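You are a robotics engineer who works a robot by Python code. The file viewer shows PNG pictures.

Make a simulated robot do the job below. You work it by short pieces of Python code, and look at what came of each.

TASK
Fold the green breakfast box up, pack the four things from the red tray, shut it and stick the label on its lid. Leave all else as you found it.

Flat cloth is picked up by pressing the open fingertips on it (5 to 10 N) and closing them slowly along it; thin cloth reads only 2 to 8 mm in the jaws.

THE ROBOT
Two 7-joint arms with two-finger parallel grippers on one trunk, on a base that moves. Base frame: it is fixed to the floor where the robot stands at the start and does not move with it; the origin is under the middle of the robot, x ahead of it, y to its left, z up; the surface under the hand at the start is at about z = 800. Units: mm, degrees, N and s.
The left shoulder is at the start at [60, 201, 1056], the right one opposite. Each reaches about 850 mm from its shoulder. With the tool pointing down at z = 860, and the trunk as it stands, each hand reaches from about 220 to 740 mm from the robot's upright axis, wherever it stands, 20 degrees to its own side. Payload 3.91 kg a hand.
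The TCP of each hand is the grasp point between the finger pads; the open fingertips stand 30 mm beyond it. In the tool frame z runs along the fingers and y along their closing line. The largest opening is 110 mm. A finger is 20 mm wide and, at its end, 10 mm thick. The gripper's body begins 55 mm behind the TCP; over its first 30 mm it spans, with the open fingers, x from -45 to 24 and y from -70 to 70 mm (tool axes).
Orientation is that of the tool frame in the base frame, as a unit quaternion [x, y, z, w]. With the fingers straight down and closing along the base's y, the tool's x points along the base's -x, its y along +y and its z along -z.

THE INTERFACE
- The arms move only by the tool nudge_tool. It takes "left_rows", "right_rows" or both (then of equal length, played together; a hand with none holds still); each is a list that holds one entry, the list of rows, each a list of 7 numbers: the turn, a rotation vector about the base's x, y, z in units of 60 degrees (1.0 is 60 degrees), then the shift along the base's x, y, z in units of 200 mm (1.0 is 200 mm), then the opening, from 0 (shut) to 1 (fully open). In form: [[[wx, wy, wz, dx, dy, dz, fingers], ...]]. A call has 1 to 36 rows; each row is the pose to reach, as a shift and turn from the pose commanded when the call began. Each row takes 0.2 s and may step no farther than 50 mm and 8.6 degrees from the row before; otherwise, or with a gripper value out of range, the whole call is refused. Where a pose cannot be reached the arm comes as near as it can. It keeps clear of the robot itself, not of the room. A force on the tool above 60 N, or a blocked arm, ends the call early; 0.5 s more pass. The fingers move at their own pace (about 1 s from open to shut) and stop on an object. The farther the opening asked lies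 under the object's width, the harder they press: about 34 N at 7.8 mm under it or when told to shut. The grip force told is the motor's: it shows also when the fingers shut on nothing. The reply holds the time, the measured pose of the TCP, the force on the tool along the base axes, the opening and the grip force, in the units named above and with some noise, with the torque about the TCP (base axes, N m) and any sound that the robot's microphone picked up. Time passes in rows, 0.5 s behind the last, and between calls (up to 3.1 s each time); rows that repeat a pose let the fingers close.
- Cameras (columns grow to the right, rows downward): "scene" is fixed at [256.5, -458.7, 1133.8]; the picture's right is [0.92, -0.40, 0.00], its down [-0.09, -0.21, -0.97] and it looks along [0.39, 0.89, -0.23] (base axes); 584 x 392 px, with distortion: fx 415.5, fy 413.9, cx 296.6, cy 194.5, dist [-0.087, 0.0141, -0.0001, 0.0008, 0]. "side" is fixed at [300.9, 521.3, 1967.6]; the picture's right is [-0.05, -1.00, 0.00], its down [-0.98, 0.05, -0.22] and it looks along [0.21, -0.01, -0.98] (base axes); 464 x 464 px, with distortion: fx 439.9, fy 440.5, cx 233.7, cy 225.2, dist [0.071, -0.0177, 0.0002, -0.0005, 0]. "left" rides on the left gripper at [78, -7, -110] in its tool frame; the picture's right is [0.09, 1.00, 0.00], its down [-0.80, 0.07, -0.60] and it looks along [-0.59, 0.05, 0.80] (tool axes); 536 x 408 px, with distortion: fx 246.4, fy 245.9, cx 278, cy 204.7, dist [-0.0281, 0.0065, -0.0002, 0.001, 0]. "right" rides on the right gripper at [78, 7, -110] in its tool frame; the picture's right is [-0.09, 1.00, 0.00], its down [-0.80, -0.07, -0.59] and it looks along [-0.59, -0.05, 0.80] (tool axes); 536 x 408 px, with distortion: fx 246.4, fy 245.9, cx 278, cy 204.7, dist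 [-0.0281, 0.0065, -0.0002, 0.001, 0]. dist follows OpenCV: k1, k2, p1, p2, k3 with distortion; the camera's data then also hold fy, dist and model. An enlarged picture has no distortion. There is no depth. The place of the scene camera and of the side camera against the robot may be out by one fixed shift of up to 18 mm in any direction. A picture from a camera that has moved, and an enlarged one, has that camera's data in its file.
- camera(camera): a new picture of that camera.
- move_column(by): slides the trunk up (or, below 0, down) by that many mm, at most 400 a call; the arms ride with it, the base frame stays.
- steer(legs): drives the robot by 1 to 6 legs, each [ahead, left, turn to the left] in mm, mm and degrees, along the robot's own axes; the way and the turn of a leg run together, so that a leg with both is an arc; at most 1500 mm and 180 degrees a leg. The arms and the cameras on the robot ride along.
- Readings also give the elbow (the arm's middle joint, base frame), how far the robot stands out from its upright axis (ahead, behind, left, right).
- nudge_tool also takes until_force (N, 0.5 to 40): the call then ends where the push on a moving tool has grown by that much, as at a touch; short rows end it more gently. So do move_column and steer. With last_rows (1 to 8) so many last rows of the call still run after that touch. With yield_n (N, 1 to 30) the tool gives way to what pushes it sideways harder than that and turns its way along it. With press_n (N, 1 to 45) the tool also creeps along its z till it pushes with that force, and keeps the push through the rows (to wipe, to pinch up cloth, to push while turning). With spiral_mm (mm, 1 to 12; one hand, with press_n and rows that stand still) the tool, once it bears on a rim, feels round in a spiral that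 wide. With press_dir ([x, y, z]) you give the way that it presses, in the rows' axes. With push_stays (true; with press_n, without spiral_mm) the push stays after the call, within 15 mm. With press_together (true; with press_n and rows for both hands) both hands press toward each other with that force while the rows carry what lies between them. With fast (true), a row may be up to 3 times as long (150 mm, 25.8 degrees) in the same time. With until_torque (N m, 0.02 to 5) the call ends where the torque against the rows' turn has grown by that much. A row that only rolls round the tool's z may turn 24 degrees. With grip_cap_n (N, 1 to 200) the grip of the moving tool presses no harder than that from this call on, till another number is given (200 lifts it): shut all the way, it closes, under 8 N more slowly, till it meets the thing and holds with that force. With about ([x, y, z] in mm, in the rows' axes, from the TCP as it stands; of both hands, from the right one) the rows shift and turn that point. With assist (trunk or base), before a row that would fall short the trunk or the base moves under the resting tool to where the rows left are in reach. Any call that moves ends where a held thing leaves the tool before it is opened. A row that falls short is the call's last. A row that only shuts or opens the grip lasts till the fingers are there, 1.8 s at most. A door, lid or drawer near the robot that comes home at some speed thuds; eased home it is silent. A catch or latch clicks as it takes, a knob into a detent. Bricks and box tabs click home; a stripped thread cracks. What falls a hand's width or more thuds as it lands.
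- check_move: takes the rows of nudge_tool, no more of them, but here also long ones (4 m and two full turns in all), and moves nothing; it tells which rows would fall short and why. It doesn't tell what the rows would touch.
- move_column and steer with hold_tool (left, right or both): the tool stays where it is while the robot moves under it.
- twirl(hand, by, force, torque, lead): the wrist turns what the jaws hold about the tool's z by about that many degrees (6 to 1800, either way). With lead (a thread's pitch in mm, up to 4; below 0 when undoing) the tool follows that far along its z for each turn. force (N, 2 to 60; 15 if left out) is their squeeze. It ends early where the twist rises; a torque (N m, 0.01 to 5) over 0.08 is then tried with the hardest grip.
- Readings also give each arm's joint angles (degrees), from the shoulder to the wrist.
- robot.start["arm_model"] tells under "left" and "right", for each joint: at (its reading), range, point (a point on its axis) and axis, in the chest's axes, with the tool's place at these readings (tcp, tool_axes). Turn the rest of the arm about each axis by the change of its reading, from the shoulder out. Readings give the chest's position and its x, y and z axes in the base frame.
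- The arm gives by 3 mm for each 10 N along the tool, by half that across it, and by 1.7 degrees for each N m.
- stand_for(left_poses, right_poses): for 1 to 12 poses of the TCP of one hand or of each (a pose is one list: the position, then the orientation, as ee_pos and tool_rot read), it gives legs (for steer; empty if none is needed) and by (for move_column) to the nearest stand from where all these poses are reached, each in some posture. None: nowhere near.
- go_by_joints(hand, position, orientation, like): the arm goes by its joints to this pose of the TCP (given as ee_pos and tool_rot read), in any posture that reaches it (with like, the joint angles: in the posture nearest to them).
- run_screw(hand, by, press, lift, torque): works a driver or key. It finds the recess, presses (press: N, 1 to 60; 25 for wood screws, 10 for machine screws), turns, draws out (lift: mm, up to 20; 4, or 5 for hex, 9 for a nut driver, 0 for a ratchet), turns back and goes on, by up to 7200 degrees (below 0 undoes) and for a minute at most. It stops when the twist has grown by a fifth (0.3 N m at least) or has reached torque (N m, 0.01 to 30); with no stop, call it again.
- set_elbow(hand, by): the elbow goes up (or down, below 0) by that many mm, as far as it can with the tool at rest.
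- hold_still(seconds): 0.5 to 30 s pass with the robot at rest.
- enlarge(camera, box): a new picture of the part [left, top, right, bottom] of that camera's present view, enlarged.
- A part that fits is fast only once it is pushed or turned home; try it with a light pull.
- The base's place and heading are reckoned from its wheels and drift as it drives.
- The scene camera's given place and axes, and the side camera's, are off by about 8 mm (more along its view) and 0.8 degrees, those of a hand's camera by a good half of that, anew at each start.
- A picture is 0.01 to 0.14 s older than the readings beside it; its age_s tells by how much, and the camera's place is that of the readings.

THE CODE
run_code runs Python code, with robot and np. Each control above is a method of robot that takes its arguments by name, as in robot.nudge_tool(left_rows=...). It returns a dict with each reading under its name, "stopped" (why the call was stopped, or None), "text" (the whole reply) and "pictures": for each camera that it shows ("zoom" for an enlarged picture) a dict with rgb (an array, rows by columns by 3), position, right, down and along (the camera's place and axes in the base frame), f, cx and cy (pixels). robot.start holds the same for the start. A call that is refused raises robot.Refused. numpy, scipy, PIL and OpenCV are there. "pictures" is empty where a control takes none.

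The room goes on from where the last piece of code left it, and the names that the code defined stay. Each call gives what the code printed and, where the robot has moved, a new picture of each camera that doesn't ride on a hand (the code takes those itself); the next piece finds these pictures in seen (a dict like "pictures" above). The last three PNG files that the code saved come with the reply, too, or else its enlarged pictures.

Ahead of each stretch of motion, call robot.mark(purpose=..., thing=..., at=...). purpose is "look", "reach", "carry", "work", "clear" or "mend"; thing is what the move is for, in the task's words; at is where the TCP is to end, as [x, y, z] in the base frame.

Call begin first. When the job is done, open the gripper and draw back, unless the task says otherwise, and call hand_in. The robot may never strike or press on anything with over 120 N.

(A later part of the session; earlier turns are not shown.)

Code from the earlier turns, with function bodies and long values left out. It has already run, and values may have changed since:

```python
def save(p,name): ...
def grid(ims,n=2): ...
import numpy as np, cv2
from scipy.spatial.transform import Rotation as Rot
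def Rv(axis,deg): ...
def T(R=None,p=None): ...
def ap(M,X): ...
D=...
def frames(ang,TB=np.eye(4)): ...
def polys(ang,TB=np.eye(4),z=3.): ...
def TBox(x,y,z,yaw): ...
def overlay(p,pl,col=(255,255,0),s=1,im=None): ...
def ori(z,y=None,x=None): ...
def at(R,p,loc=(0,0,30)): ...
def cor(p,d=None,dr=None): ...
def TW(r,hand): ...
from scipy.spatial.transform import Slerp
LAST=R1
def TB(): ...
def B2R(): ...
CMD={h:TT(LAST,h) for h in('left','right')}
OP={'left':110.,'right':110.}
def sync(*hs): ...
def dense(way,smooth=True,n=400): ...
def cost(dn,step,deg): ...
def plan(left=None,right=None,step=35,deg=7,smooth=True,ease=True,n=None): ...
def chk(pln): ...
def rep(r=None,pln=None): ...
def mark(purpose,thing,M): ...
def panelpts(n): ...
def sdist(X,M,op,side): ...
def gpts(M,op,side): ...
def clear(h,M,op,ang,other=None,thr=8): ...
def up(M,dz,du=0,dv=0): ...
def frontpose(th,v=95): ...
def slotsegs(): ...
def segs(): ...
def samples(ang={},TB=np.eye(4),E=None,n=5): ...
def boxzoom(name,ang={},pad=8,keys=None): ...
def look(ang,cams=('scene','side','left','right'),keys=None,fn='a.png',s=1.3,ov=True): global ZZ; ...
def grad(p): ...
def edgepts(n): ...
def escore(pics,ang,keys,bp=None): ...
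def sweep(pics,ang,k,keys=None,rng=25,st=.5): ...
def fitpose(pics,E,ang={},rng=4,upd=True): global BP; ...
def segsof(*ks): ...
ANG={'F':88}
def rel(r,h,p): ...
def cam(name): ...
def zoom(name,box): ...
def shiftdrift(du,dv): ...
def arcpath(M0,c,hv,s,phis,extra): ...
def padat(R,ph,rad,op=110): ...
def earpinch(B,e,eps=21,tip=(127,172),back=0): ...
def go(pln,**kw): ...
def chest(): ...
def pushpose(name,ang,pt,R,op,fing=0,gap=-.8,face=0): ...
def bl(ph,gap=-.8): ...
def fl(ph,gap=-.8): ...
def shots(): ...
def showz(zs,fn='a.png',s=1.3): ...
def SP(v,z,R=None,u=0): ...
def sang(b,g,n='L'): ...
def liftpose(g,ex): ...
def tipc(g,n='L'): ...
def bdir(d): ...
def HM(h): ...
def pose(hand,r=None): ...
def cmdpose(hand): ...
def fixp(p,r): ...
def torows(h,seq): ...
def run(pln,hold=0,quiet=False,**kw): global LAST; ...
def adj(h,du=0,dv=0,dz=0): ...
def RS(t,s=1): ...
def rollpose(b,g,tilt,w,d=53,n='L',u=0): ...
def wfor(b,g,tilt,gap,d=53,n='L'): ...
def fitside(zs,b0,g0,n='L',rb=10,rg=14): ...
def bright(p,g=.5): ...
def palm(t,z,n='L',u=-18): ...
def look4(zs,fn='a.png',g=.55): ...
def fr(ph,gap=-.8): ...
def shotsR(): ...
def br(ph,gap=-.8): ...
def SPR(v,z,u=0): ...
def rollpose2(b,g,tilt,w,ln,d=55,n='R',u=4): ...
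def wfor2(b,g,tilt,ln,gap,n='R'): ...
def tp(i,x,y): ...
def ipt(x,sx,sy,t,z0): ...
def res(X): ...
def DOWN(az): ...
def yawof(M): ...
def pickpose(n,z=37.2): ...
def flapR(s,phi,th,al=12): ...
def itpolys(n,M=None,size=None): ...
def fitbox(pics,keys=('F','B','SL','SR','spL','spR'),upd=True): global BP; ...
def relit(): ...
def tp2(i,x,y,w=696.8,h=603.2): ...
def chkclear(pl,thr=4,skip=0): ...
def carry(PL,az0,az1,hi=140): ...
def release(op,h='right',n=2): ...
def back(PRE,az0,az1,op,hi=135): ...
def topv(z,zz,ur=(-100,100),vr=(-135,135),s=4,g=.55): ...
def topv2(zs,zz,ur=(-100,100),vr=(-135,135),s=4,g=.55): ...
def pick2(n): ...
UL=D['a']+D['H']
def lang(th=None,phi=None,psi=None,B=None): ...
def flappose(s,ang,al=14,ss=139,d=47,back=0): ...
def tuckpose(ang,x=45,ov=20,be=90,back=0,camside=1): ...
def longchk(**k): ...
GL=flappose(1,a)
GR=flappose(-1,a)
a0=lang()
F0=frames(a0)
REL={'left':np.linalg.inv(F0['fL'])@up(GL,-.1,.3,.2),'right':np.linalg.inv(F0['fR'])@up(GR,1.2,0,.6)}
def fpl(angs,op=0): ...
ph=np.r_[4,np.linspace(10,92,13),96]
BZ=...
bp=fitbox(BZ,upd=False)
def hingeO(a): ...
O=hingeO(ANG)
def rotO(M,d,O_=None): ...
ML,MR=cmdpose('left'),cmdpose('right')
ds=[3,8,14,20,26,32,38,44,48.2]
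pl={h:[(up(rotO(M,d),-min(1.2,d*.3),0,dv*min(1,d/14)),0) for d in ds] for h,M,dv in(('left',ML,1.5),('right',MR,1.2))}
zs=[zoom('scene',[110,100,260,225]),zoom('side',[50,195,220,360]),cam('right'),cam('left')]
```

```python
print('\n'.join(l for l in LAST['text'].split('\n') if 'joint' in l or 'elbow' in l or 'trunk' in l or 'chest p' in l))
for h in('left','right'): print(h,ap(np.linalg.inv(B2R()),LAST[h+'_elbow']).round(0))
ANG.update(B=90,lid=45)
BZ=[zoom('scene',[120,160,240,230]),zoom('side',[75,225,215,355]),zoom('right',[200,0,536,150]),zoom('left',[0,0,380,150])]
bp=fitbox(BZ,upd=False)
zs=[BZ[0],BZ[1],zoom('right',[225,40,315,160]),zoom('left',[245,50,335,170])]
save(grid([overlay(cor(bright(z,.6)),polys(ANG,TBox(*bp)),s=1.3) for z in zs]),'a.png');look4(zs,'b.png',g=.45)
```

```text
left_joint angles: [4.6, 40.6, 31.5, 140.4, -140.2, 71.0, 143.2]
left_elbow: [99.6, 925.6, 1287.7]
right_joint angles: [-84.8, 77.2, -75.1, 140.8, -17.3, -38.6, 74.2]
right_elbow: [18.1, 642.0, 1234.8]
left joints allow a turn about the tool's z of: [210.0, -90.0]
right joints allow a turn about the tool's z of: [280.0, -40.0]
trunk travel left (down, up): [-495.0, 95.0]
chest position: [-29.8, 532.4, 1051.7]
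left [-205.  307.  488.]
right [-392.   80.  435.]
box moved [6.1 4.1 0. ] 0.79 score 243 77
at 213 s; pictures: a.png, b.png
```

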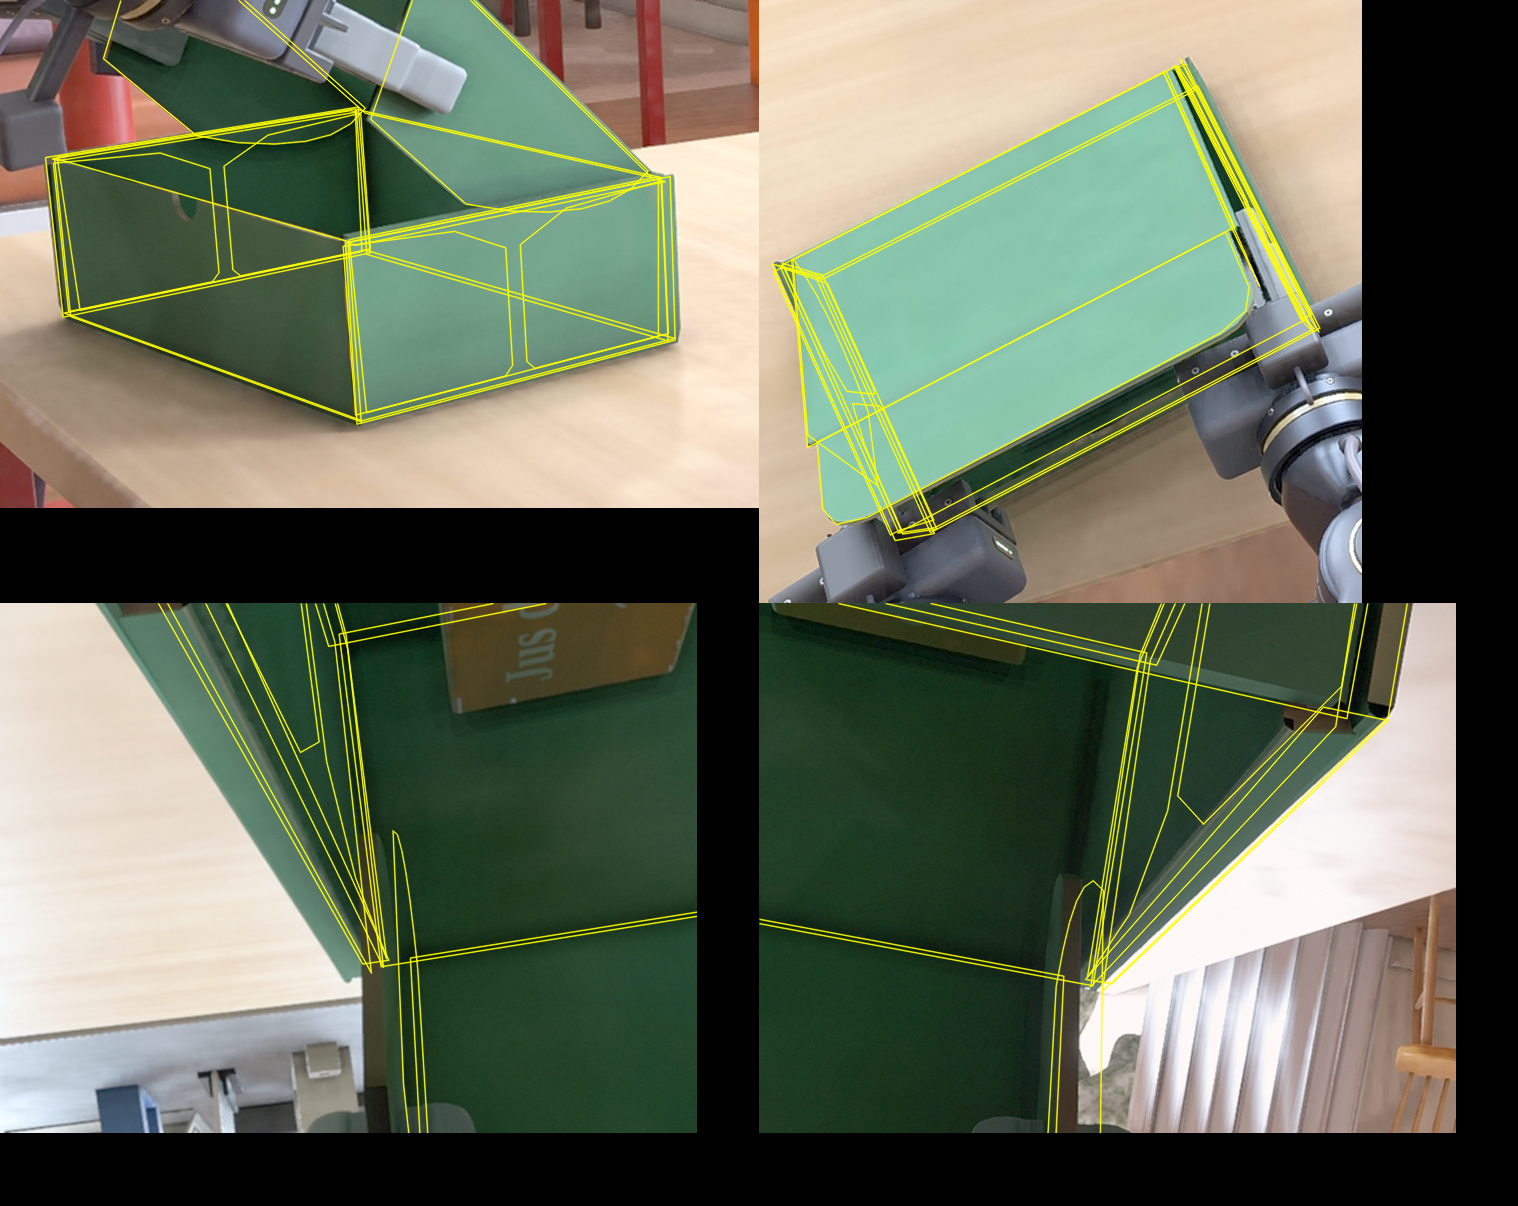

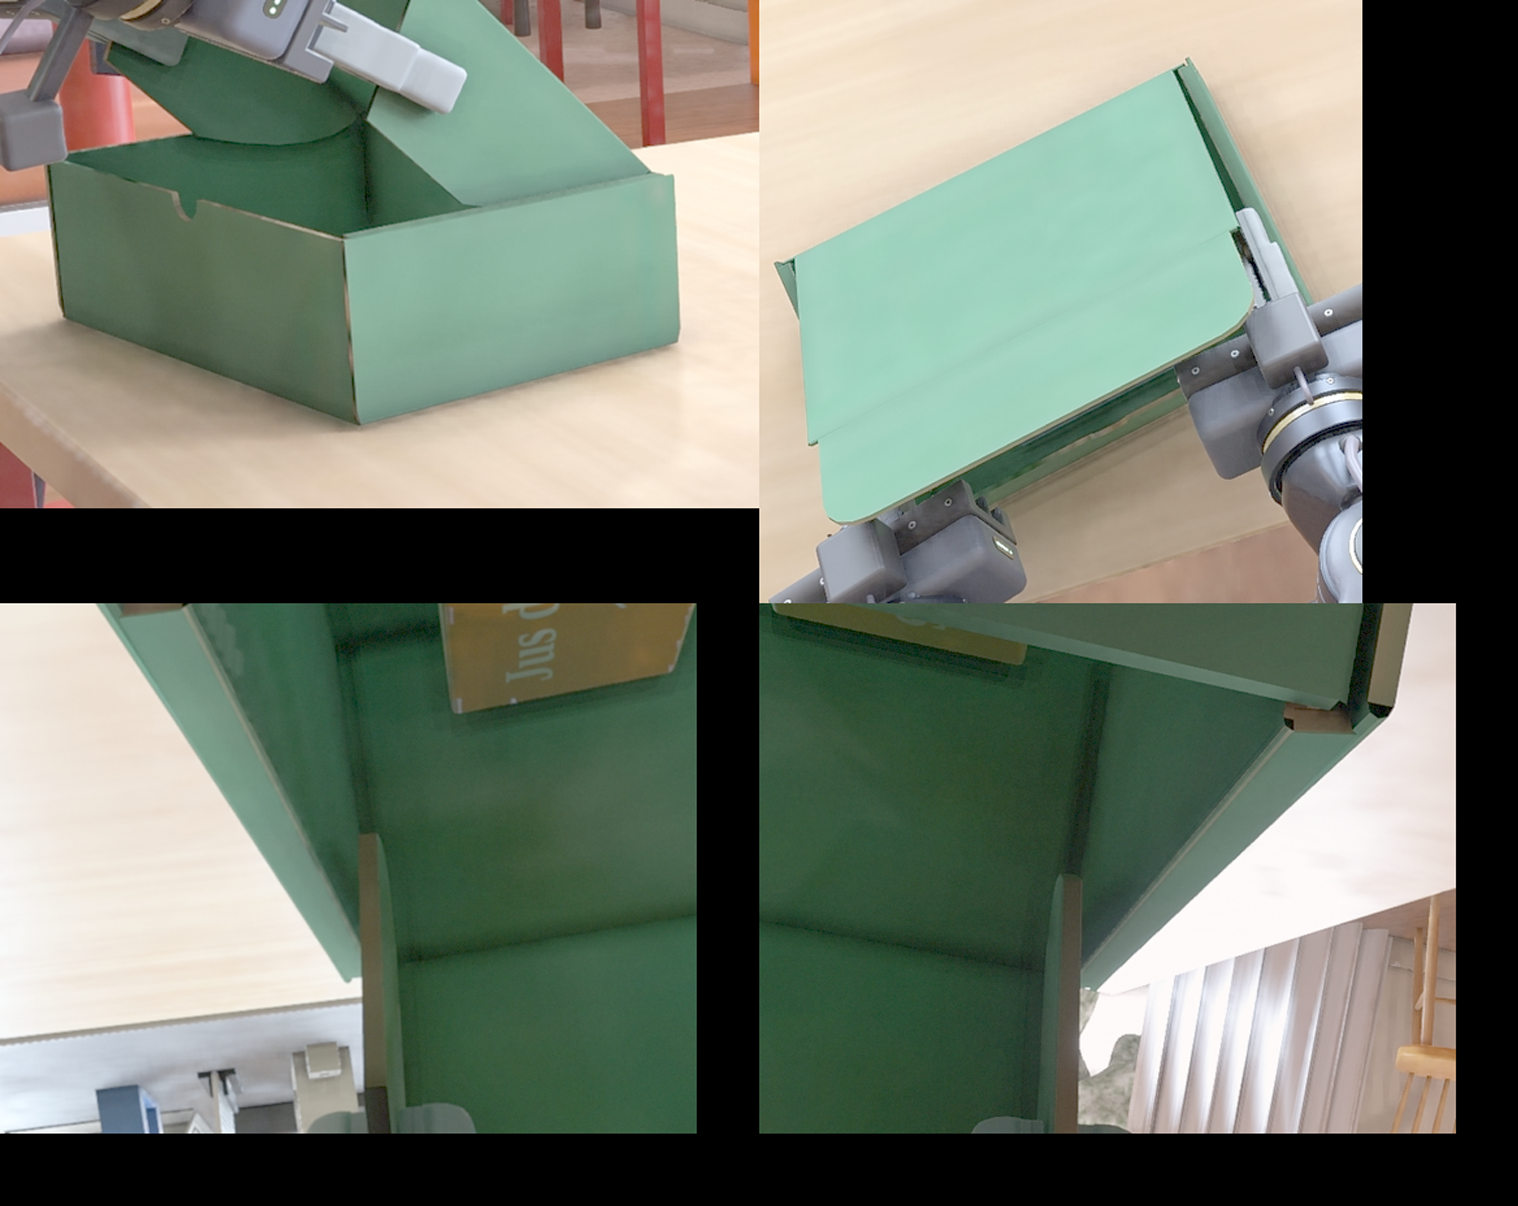

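```python
old=TB();BP=bp.copy();BP[:2]-=TB()[:2,:2]@[0,1.0];relit()
ANG.update(B=90,lid=45,tuck=0,fL=97,fR=92)
TZ=[zoom('side',[75,225,215,355]),zoom('scene',[130,115,230,185])]
print(sweep(TZ,ANG,'lid',['lid','tuck'],rng=5),sweep(TZ,ANG,'tuck',rng=6))
print(pose('left')[:3,3].round(1),pose('right')[:3,3].round(1))
def torows(h,seq):
    rows=[];M0=CMD[h];prev=np.zeros(3)
    for M,o in seq:
        Mr=HM(h)@M;rv=Rot.from_matrix(Mr[:3,:3]@M0[:3,:3].T).as_rotvec();n=np.linalg.norm(rv)
        if n>1e-6:
            alt=rv*(1-2*np.pi/n)
            if np.linalg.norm(alt-prev)<np.linalg.norm(rv-prev): rv=alt
        prev=rv
        rows.append([float(v) for v in (*(rv*57.29578/60),*((Mr[:3,3]-M0[:3,3])/200),np.clip(o/110,0,1))])
    return [rows]
M=cmdpose('right');W1=M@T(None,(0,0,-40))
def slerpM(A,B,f): return T(Slerp([0,1],Rot.from_matrix([A[:3,:3],B[:3,:3]]))(f).as_matrix(),A[:3,3]*(1-f)+B[:3,3]*f)
for be in (60,75):
  for cs in (1,-1):
    PRE=tuckpose(ANG,be=be,camside=cs,back=45)
    print(be,cs,'turn',round(Rot.from_matrix(PRE[:3,:3]@M[:3,:3].T).magnitude()*57.3))
    mid=slerpM(W1,PRE,.4);mid[:3,3]=[-85,-200,185]
    L=[W1,mid,PRE]+[tuckpose({**ANG,'tuck':p,'lid':45+p/9},be=be,camside=cs) for p in (0,30,60,90)]
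    print('   ',longchk(right=L))
```

```text
(45.5, 155.7, 39.3) (0.0, 155.7, 100.4)
[-50.  110.9 141.8] [ -50.3 -116.2  149.1]
60 1 turn 108
    every row is in reach
60 -1 turn 104
    every row is in reach
75 1 turn 117
    every row is in reach
75 -1 turn 109
    every row is in reach
at 213 s; pictures: scene, side, 824_zoom.png, 825_zoom.png
```

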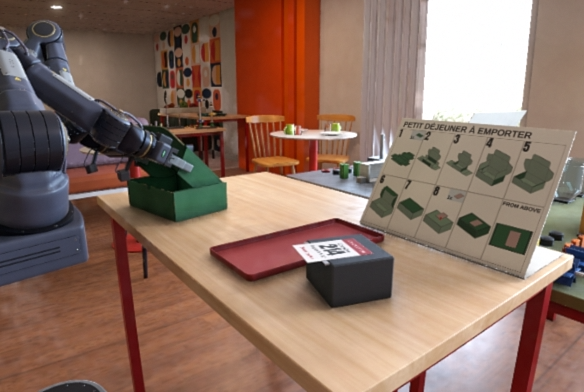

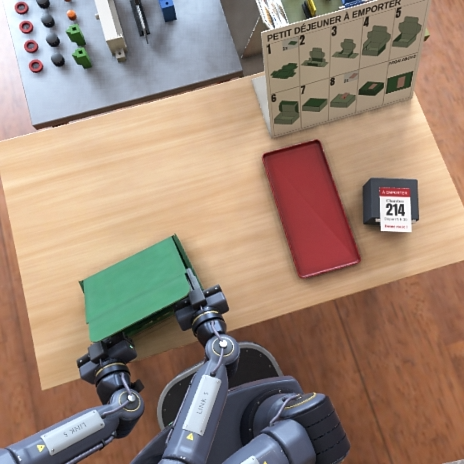

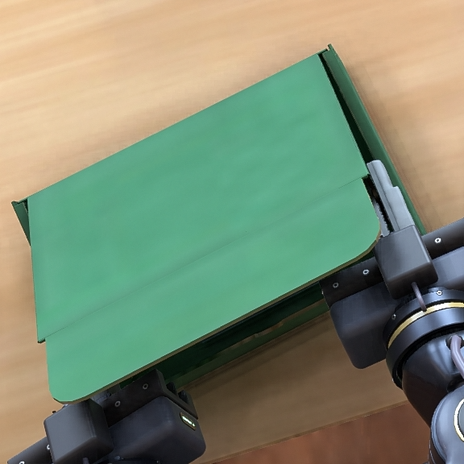

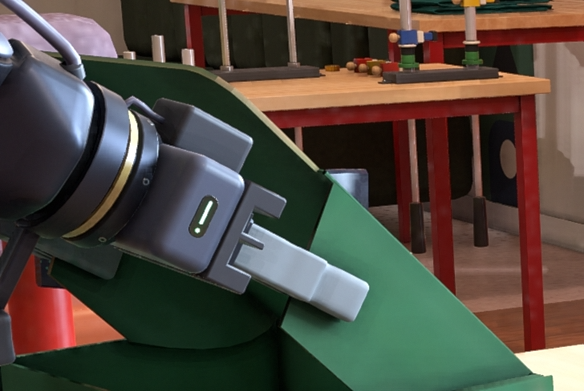

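```python
ANG.update(lid=45.5,tuck=0)
BE=70
M=cmdpose('right');W1=M@T(None,(0,0,-38));PRE=tuckpose(ANG,be=BE,back=42)
m1=slerpM(W1,PRE,.12);m1[:3,3]=[-92,-160,170]
m2=slerpM(W1,PRE,.55);m2[:3,3]=[-92,-200,210]
m3=slerpM(W1,PRE,.9);m3[:3,3]=[-92,-184,244]
print(W1[:3,3].round(0),PRE[:3,3].round(0),tuckpose(ANG,be=BE)[:3,3].round(0))
OP['right']=18
pl=plan(right=[(W1,18),(m1,18),(m2,22),(m3,26),(PRE,26)],step=30,deg=8);OP['right']=0
print(len(pl['right']))
for i,(M_,o) in enumerate(pl['right']): print(i,M_[:3,3].round(0),clear('right',M_,o,{**ANG,'fR':89},other=(pose('left'),3),thr=14))
print(chk(pl))
```

```text
[ -83. -116.  167.] [ -84. -160.  244.] [ -74. -120.  234.]
17
0 [ -63. -116.  155.] ['fR/f+tip 7.1', 'fR/f-tip 5.5']
1 [ -85. -117.  167.] ['fR/f+tip 11.1', 'fR/f-tip 13.0']
2 [ -91. -143.  169.] []
3 [ -92. -163.  171.] []
4 [ -92. -173.  175.] []
5 [ -92. -181.  181.] []
6 [ -92. -189.  188.] []
7 [ -92. -195.  195.] []
8 [ -92. -199.  203.] []
9 [ -92. -200.  210.] []
10 [ -92. -199.  218.] []
11 [ -92. -197.  227.] []
12 [ -92. -194.  235.] []
13 [ -92. -189.  241.] []
14 [ -92. -184.  244.] []
15 [ -88. -170.  244.] []
16 [ -84. -160.  244.] []
every row is in reach
at 213 s; pictures: scene, side
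```

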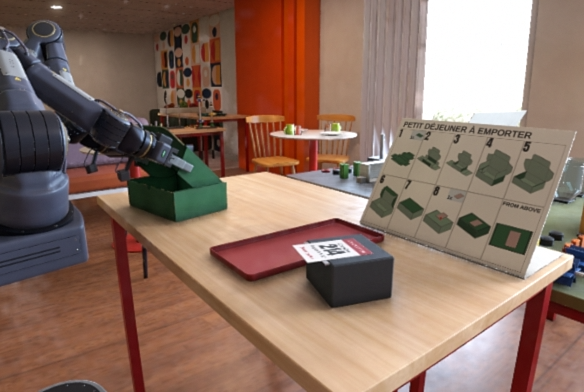

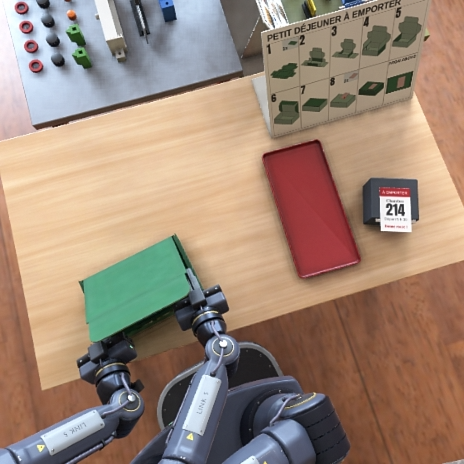

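```python
mark('clear','right flap of the lid',cmdpose('right'));r=release(18);print(r['right_opening'],r['stopped'])
mark('reach','front tuck of the lid',PRE);r=run(pl)
print('\n'.join(l for l in LAST['text'].split('\n') if 'joint a' in l))
for h in('left','right'): print(h,ap(np.linalg.inv(B2R()),LAST[h+'_elbow']).round(0))
zs=[zoom('scene',[110,100,260,225]),zoom('side',[50,195,220,360]),cam('right'),cam('left')]
showz([bright(z,.6) for z in zs])
```

```text
18.4 None
t 218.6 stopped: None
  left tcp [-51.1 109.5 141.5] F [-1.01  0.67  4.3 ] Tq [ 0.07 -0.32  0.02] op 2.6 grip 21.9 
  right tcp [ -86.1 -161.1  243.3] F [ 0.08  0.18 -1.1 ] Tq [ 0.04 -0.04 -0.05] op 25.4 grip 0.1 err [-1.7 -1.4 -1.1] 0.6deg
  # right joints allow a turn about the tool's z of: [10.0, -340.0]
left_joint angles: [4.6, 40.9, 31.4, 140.6, -140.5, 71.5, 143.6]
right_joint angles: [-25.5, 30.3, -61.2, 119.4, -104.2, -92.6, 163.6]
left [-209.  309.  483.]
right [-276. -229.  548.]
at 219 s; pictures: scene, side, a.png
```

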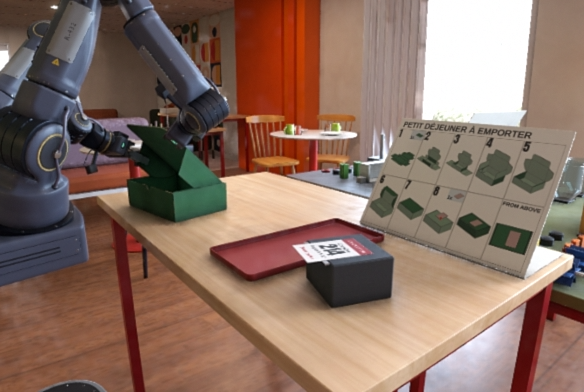

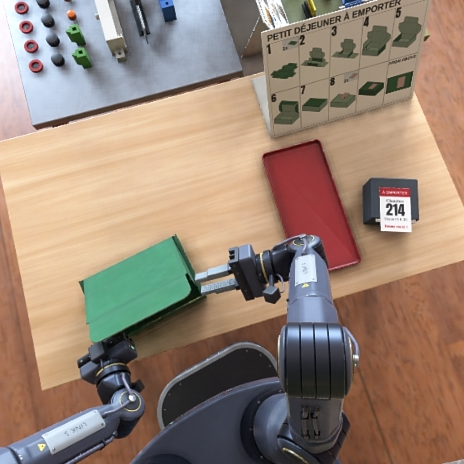

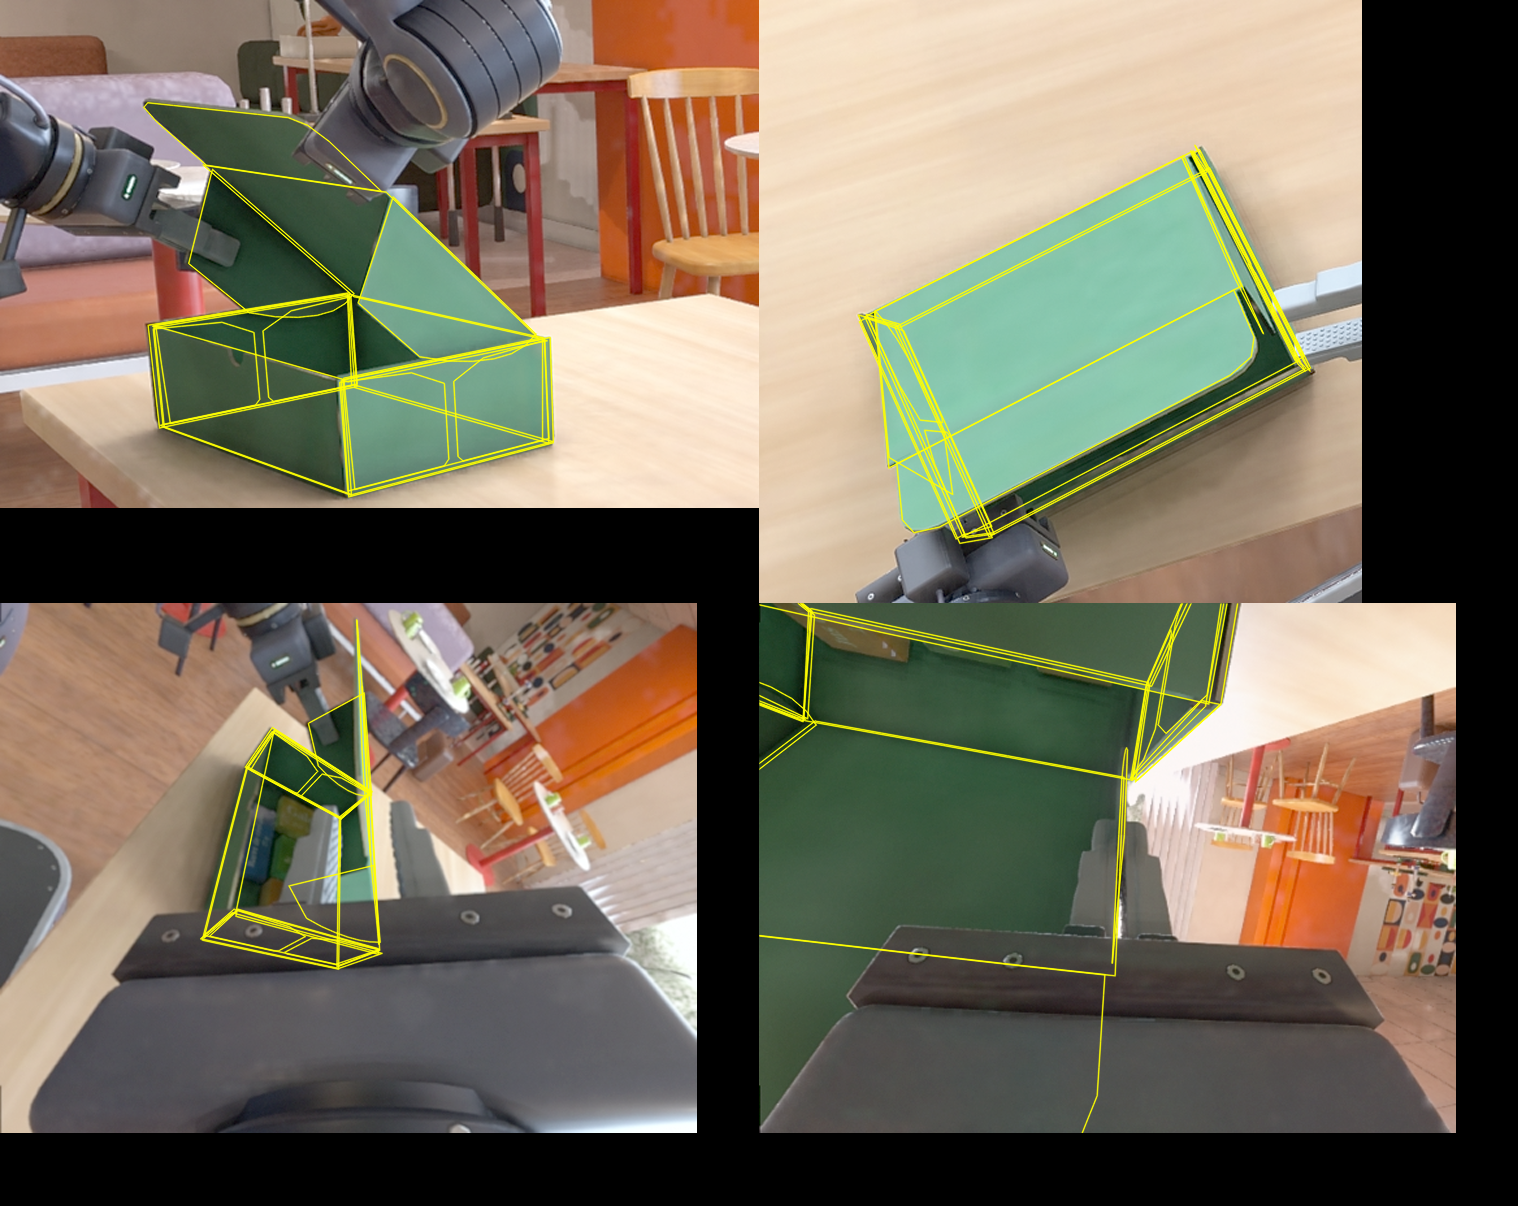

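```python
GT=tuckpose(ANG,be=BE);mark('reach','front tuck of the lid',GT)
pl=plan(right=[(GT,18)],step=22);pl['right']+=[(GT,18),(GT,0)]
r=go(pl)
def vblock(ang,a=40,x=45,v0=5,extra=0,back=0):
    F=frames(ang);A=ap(F['lid'],[D['l1']-a,v0,0]);B=ap(F['tuck'],[D['l1']+x,v0,0]);y=(A-B)/np.linalg.norm(A-B)
    z=np.cross([0,1,0],y);z=z if z[2]<0 else -z;R=ori(z,x=(0,1,0))
    return at(R,(A+B)/2-back*z),float(np.linalg.norm(A-B)+extra)
for th,ps in [(45.5,0),(48,30),(51,60),(54,90),(54,95)]:
    a={**ANG,'lid':th,'tuck':ps,'fR':89};Mt=tuckpose(a,be=BE);print(th,ps,Mt[:3,3].round(0),[c for c in clear('right',Mt,3,a,thr=25) if not c.startswith('tuck') and not c.startswith('lid')])
for th,ps in [(54,90),(54,110),(62,110),(66,110),(72,110)]:
    a={**ANG,'lid':th,'tuck':ps};Mv,w=vblock(a);print(th,ps,Mv[:3,3].round(0),round(w,1),'lean',round(np.degrees(np.arctan2(Mv[0,2],-Mv[2,2])),1),[c for c in clear('left',Mv,w,a,thr=12) if not c.startswith('tuck') and not c.startswith('lid')],'tip',ap(frames(a)['tuck'],[D['t1'],0,0]).round(1))
zs=[zoom('scene',[110,100,260,225]),zoom('side',[50,195,220,360]),cam('right'),cam('left')]
showz([bright(z,.6) for z in zs])
```

```text
t 220.9 stopped: None
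  left tcp [-50.9 109.5 141.6] F [-1.08  0.05  4.  ] Tq [ 0.14 -0.24  0.05] op 2.6 grip 22.0 
  right tcp [ -73.5 -121.5  235.6] F [-0.71 -2.31  0.3 ] Tq [0.01 0.06 0.  ] op 1.9 grip 21.9 err [ 0.7 -1.2  1.3] 0.5deg
  # right joints allow a turn about the tool's z of: [10.0, -330.0]
45.5 0 [ -74. -120.  234.] []
48 30 [ -94. -120.  202.] []
51 60 [ -97. -120.  164.] []
54 90 [ -83. -120.  132.] ['fR/f+tip 22.8', 'fR/f+mid 23.5', 'fR/f-tip 10.7', 'fR/f-mid 7.8', 'table 2.3']
54 95 [ -79. -120.  129.] ['fR/f+tip 19.3', 'fR/f+mid 19.9', 'fR/f-tip 6.8', 'fR/f-mid 4.2', 'table -5.3']
54 90 [-54.   5. 177.] 62.3 lean 12.3 [] tip [-93.4   0.  120.5]
54 110 [-53.   5. 172.] 51.4 lean 23.6 [] tip [-71.6   0.  109.3]
62 110 [-64.   5. 152.] 51.4 lean 31.6 [] tip [-74.2   0.   87.4]
66 110 [-69.   5. 141.] 51.4 lean 35.6 [] tip [-74.4   0.   76.4]
72 110 [-75.   5. 125.] 51.4 lean 41.6 ['F/f-tip -0.1'] tip [-73.2   0.   59.9]
at 221 s; pictures: scene, side, a.png
```

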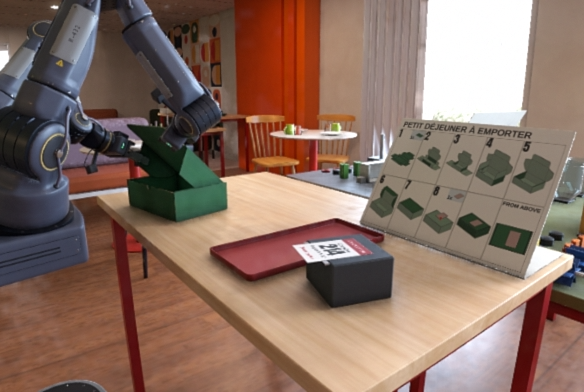

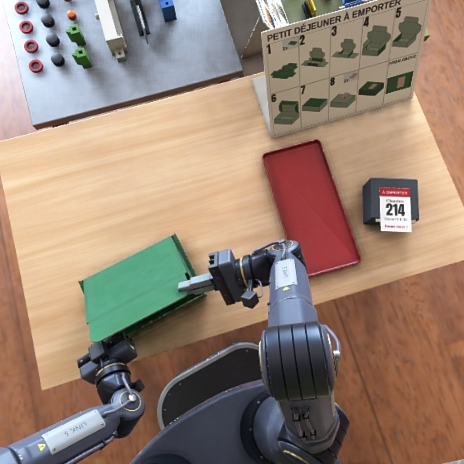

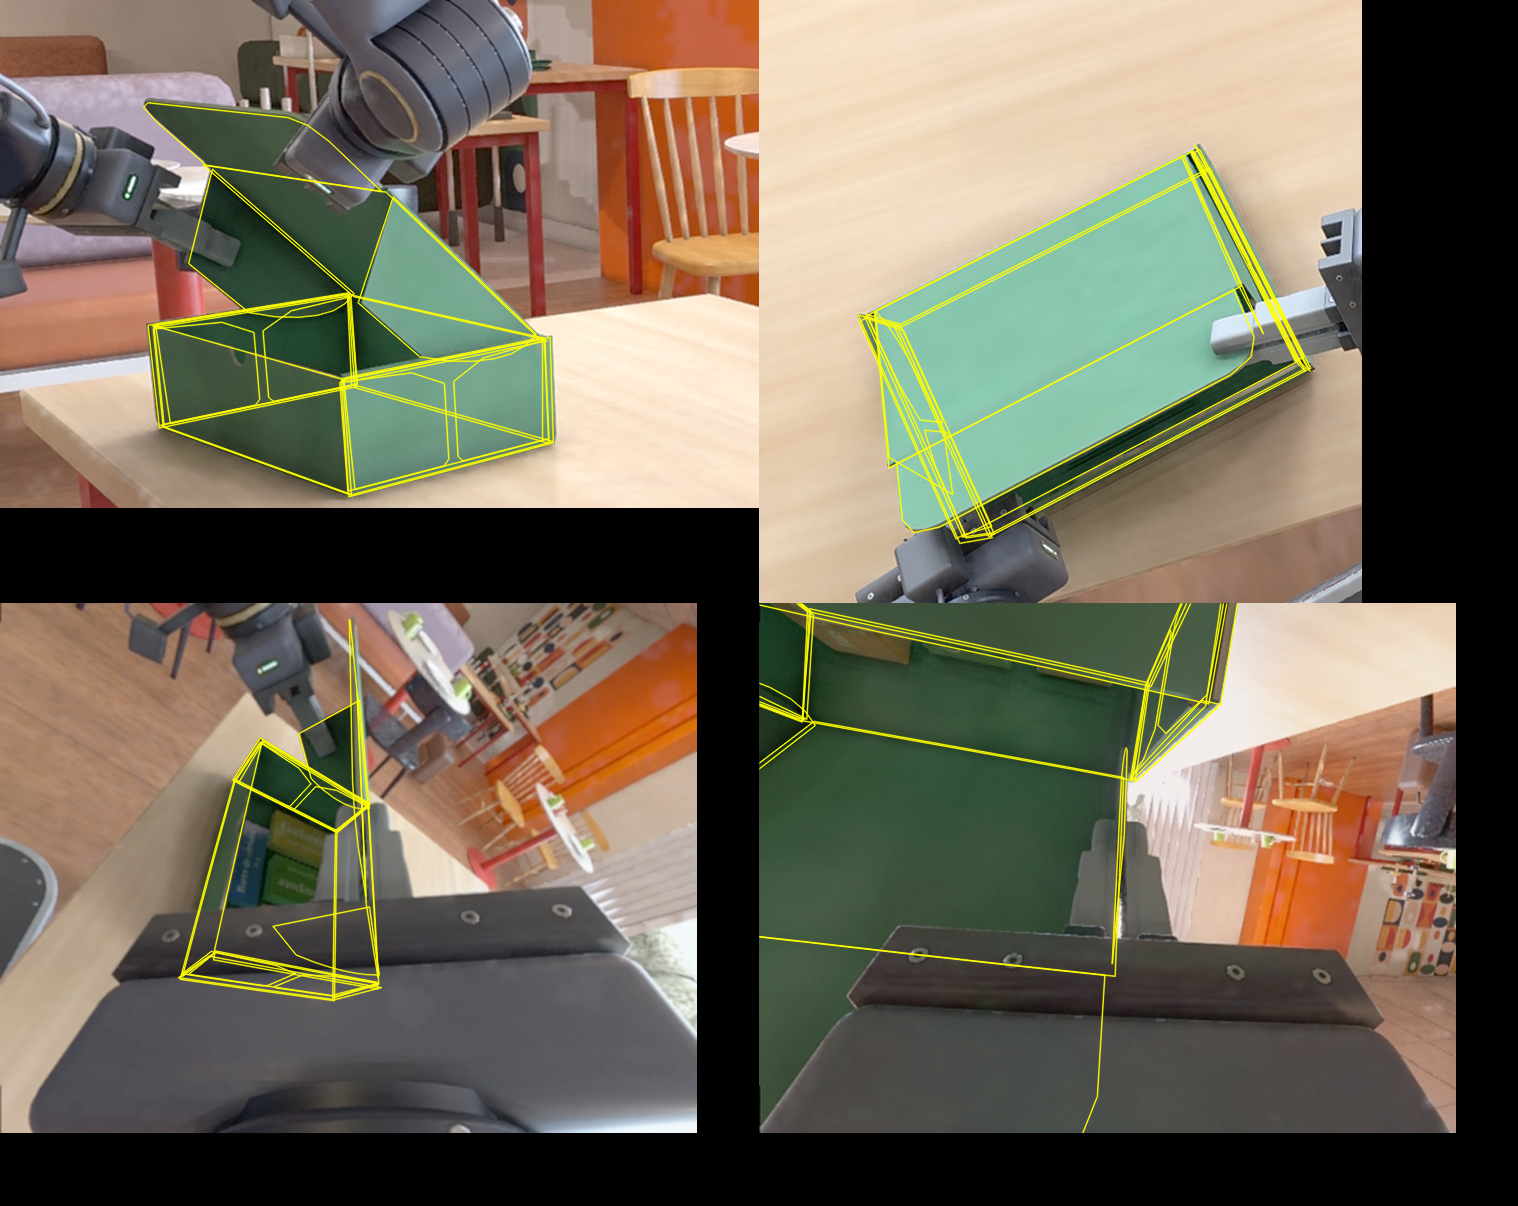

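```python
TH1,PS1=45.5,88
RELT=np.linalg.inv(frames(ANG)['tuck'])@up(GT,.6,.3,-.6)
A1={**ANG,'lid':TH1,'tuck':PS1,'fL':89,'fR':89}
MV,w=vblock(A1,42,42);PREV,_=vblock(A1,42,42,back=45);print(MV[:3,3].round(0),round(w,1),PREV[:3,3].round(0))
M=cmdpose('left');W1=M@T(None,(0,0,-38))
m1=slerpM(W1,PREV,.1);m1[:3,3]=[-92,165,172]
m2=slerpM(W1,PREV,.45);m2[:3,3]=[-75,195,235]
m3=slerpM(W1,PREV,.85);m3[:3,3]=[-48,110,275]
OP['left']=18
pL=plan(left=[(W1,18),(m1,20),(m2,40),(m3,60),(PREV,w+10)],step=34,deg=7.5)['left'];OP['left']=0
n=len(pL);ps=np.r_[4,np.linspace(10.5,84,11),PS1];ps=np.r_[np.zeros(5),ps];ps=np.r_[ps,np.full(max(0,n-len(ps)),PS1)];pL+=[pL[-1]]*(len(ps)-n)
angs=[{**A1,'tuck':p} for p in ps];pR=[(frames(a)['tuck']@RELT,0) for a in angs]
for i,a in enumerate(angs): print(i,round(ps[i]),pL[i][0][:3,3].round(0),clear('left',pL[i][0],pL[i][1],a,other=(pR[i][0],3),thr=16),[c for c in clear('right',pR[i][0],3,a,thr=35) if 'table' in c])
pl={'left':pL,'right':pR};print(chk(pl))
print(longchk(left=[W1,m1,m2,m3,PREV,MV]+[vblock({**A1,'lid':t,'tuck':109},42,42)[0] for t in (46,60,70)]))
```

```text
[-35.   5. 197.] 62.5 [-34.   5. 242.]
0 0 [-65. 107. 150.] ['fL/f+tip -3.9', 'fL/f+mid 12.1'] []
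1 0 [-86. 114. 165.] ['fL/f+tip 10.8', 'fL/f-tip 14.9'] []
2 0 [-91. 146. 168.] [] []
3 0 [-92. 168. 174.] [] []
4 0 [-90. 177. 184.] [] []
5 4 [-87. 184. 197.] [] []
6 10 [-83. 190. 212.] [] []
7 18 [-79. 194. 225.] [] []
8 25 [-75. 195. 235.] [] []
9 33 [-71. 191. 244.] [] []
10 40 [-66. 181. 253.] [] []
11 47 [-61. 166. 261.] [] []
12 55 [-57. 148. 268.] [] []
13 62 [-52. 130. 273.] [] []
14 69 [-48. 111. 275.] [] []
15 77 [-43.  81. 271.] [] []
16 84 [-39.  50. 262.] [] []
17 88 [-36.  19. 249.] [] []
18 88 [-34.   5. 242.] [] []
every row is in reach
every row is in reach
at 221 s; pictures: scene, side
```

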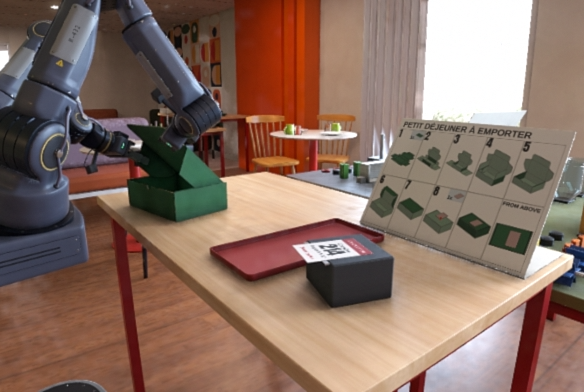

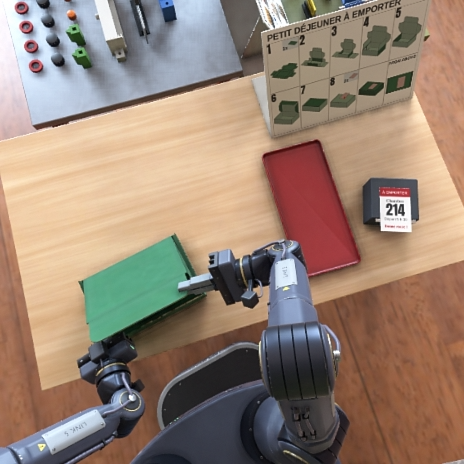

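```python
M=up(cmdpose('left'),0.5,0,7)
mark('clear','left flap of the lid',M);r=run({'left':[(up(M,0,0,-4),20),(M,20)]},quiet=True);print(r['left_opening'],r['stopped'])
W1=M@T(None,(0,0,-38))
pL=plan(left=[(W1,20),(m1,20),(m2,40),(m3,60),(PREV,w+10)],step=34,deg=7.5)['left']
pL+=[pL[-1]]*(len(pR)-len(pL));print(len(pL),len(pR))
pl={'left':pL,'right':pR}
mark('work','front tuck of the lid',pR[-1][0]);r=go(pl)
ANG.update(A1)
print('\n'.join(l for l in LAST['text'].split('\n') if 'joint a' in l))
zs=[zoom('scene',[110,100,260,225]),zoom('side',[50,195,220,360]),cam('right'),cam('left')]
showz([bright(z,.6) for z in zs])
```

```text
20.2 None
19 19
t 228.7 stopped: None
  left tcp [-33.3   4.2 242.5] F [-0.19  0.31 -0.7 ] Tq [-0.02  0.04 -0.02] op 72.4 grip 0.1 err [ 1.1 -0.8  0. ] 0.7deg
  right tcp [ -76.4 -121.1  157.9] F [ 0.12 -0.71 -0.4 ] Tq [-0.05  0.24 -0.01] op 2.1 grip 21.0 err [-1.  -0.2  0.1] 0.7deg
  # left joints allow a turn about the tool's z of: [270.0, -100.0]
  # right joints allow a turn about the tool's z of: [110.0, -230.0]
left_joint angles: [107.5, -59.6, 104.5, 84.4, -142.0, -79.9, 87.8]
right_joint angles: [12.8, 53.2, -17.1, 115.9, -96.1, -99.4, 53.7]
at 229 s; pictures: scene, side, a.png
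```

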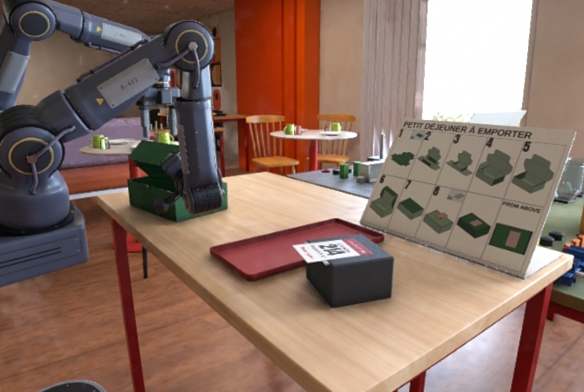

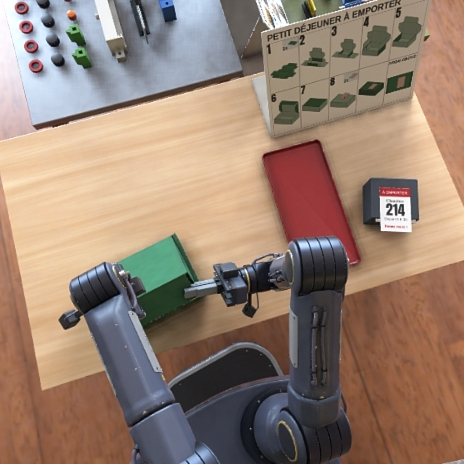

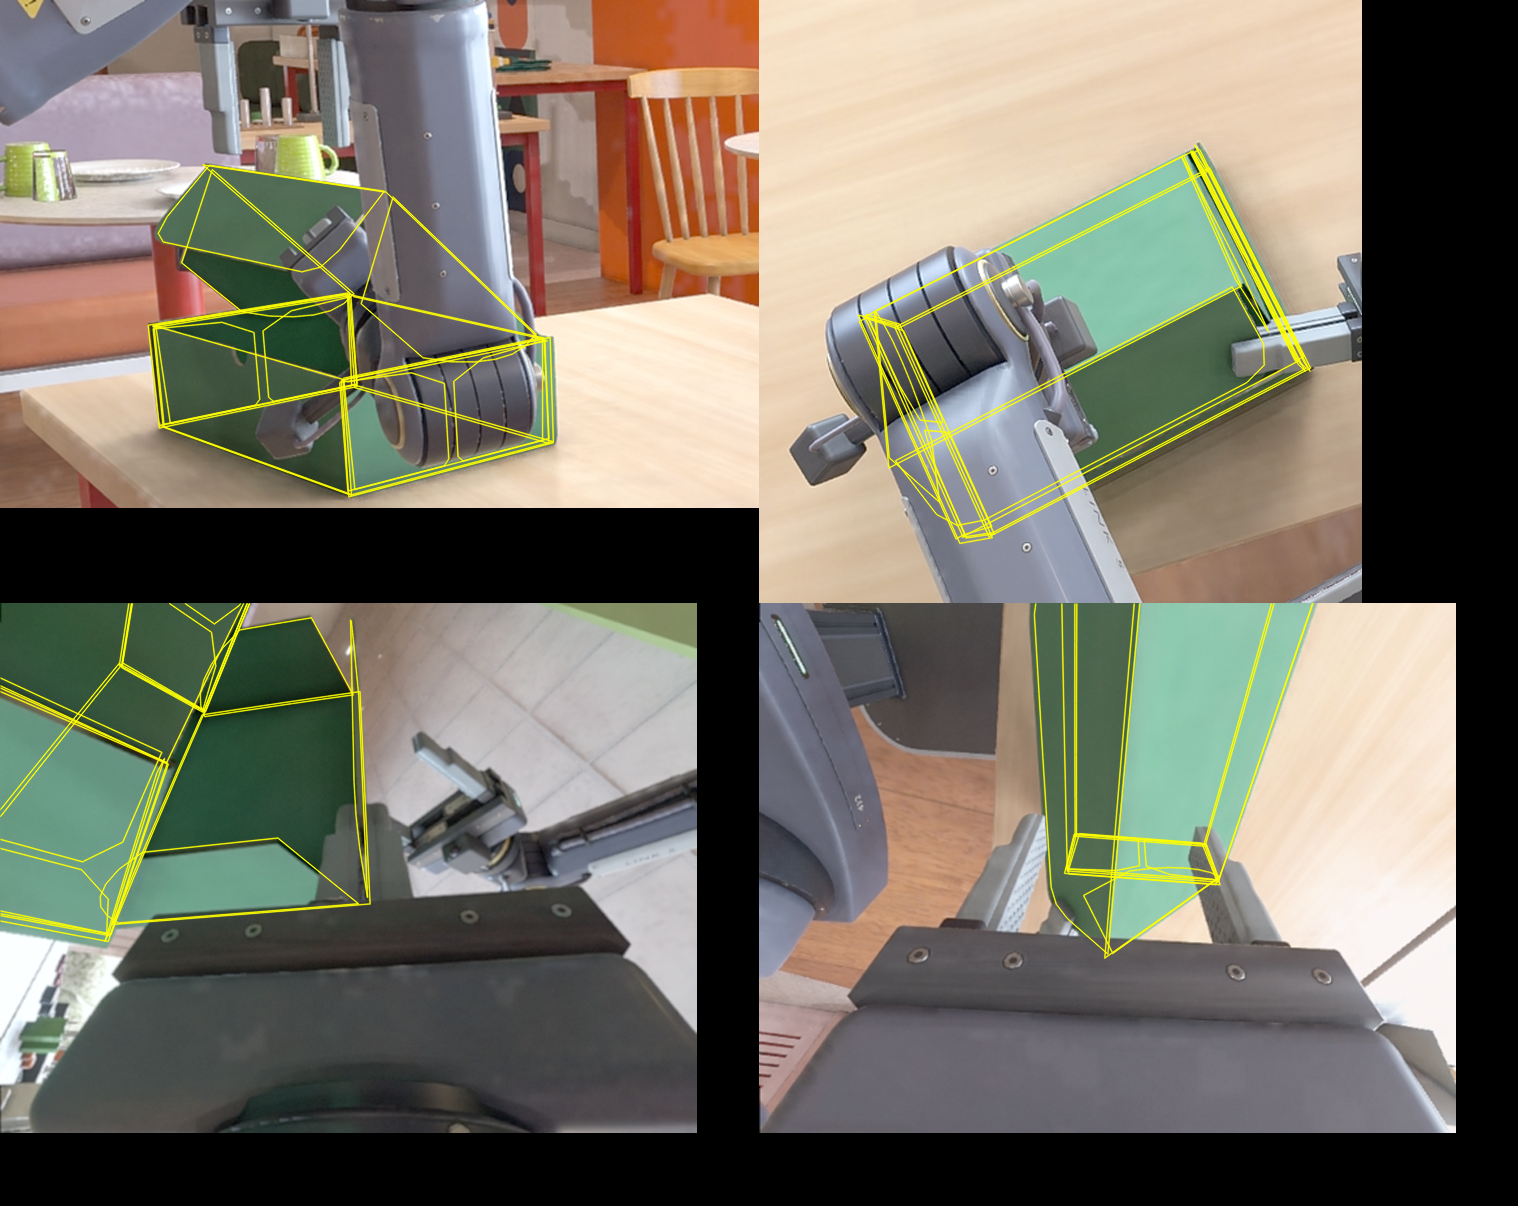

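```python
mark('reach','front tuck of the lid',MV)
G=up(MV,0,-.6,0)
pl=plan(left=[(up(G,12),w+6),(G,w+1)],step=16)
r=go(pl,hold=1)
LB=[zoom('side',[355,168,430,243]),zoom('scene',[288,228,398,312]),zoom('scene',[288,230,343,270]),zoom('scene',[325,230,380,270])]
look4(LB,'b.png',g=.7)
zs=[zoom('scene',[120,115,220,200]),cam('right'),zoom('left',[190,100,400,290])]
showz([bright(z,.6) for z in zs])
```

```text
t 230.1 stopped: None
  left tcp [-35.    4.9 197.9] F [-0.17 -0.14 -0.1 ] Tq [-0.01  0.01 -0.02] op 63.2 grip 0.0 err [ 0.4 -0.1  0.4] 0.7deg
  right tcp [ -76.3 -120.9  158.1] F [ 1.62 -0.29 -0.3 ] Tq [-0.1   0.24 -0.06] op 2.1 grip 21.2 
  # left joints allow a turn about the tool's z of: [270.0, -100.0]
at 230 s; pictures: scene, side, b.png, a.png
```

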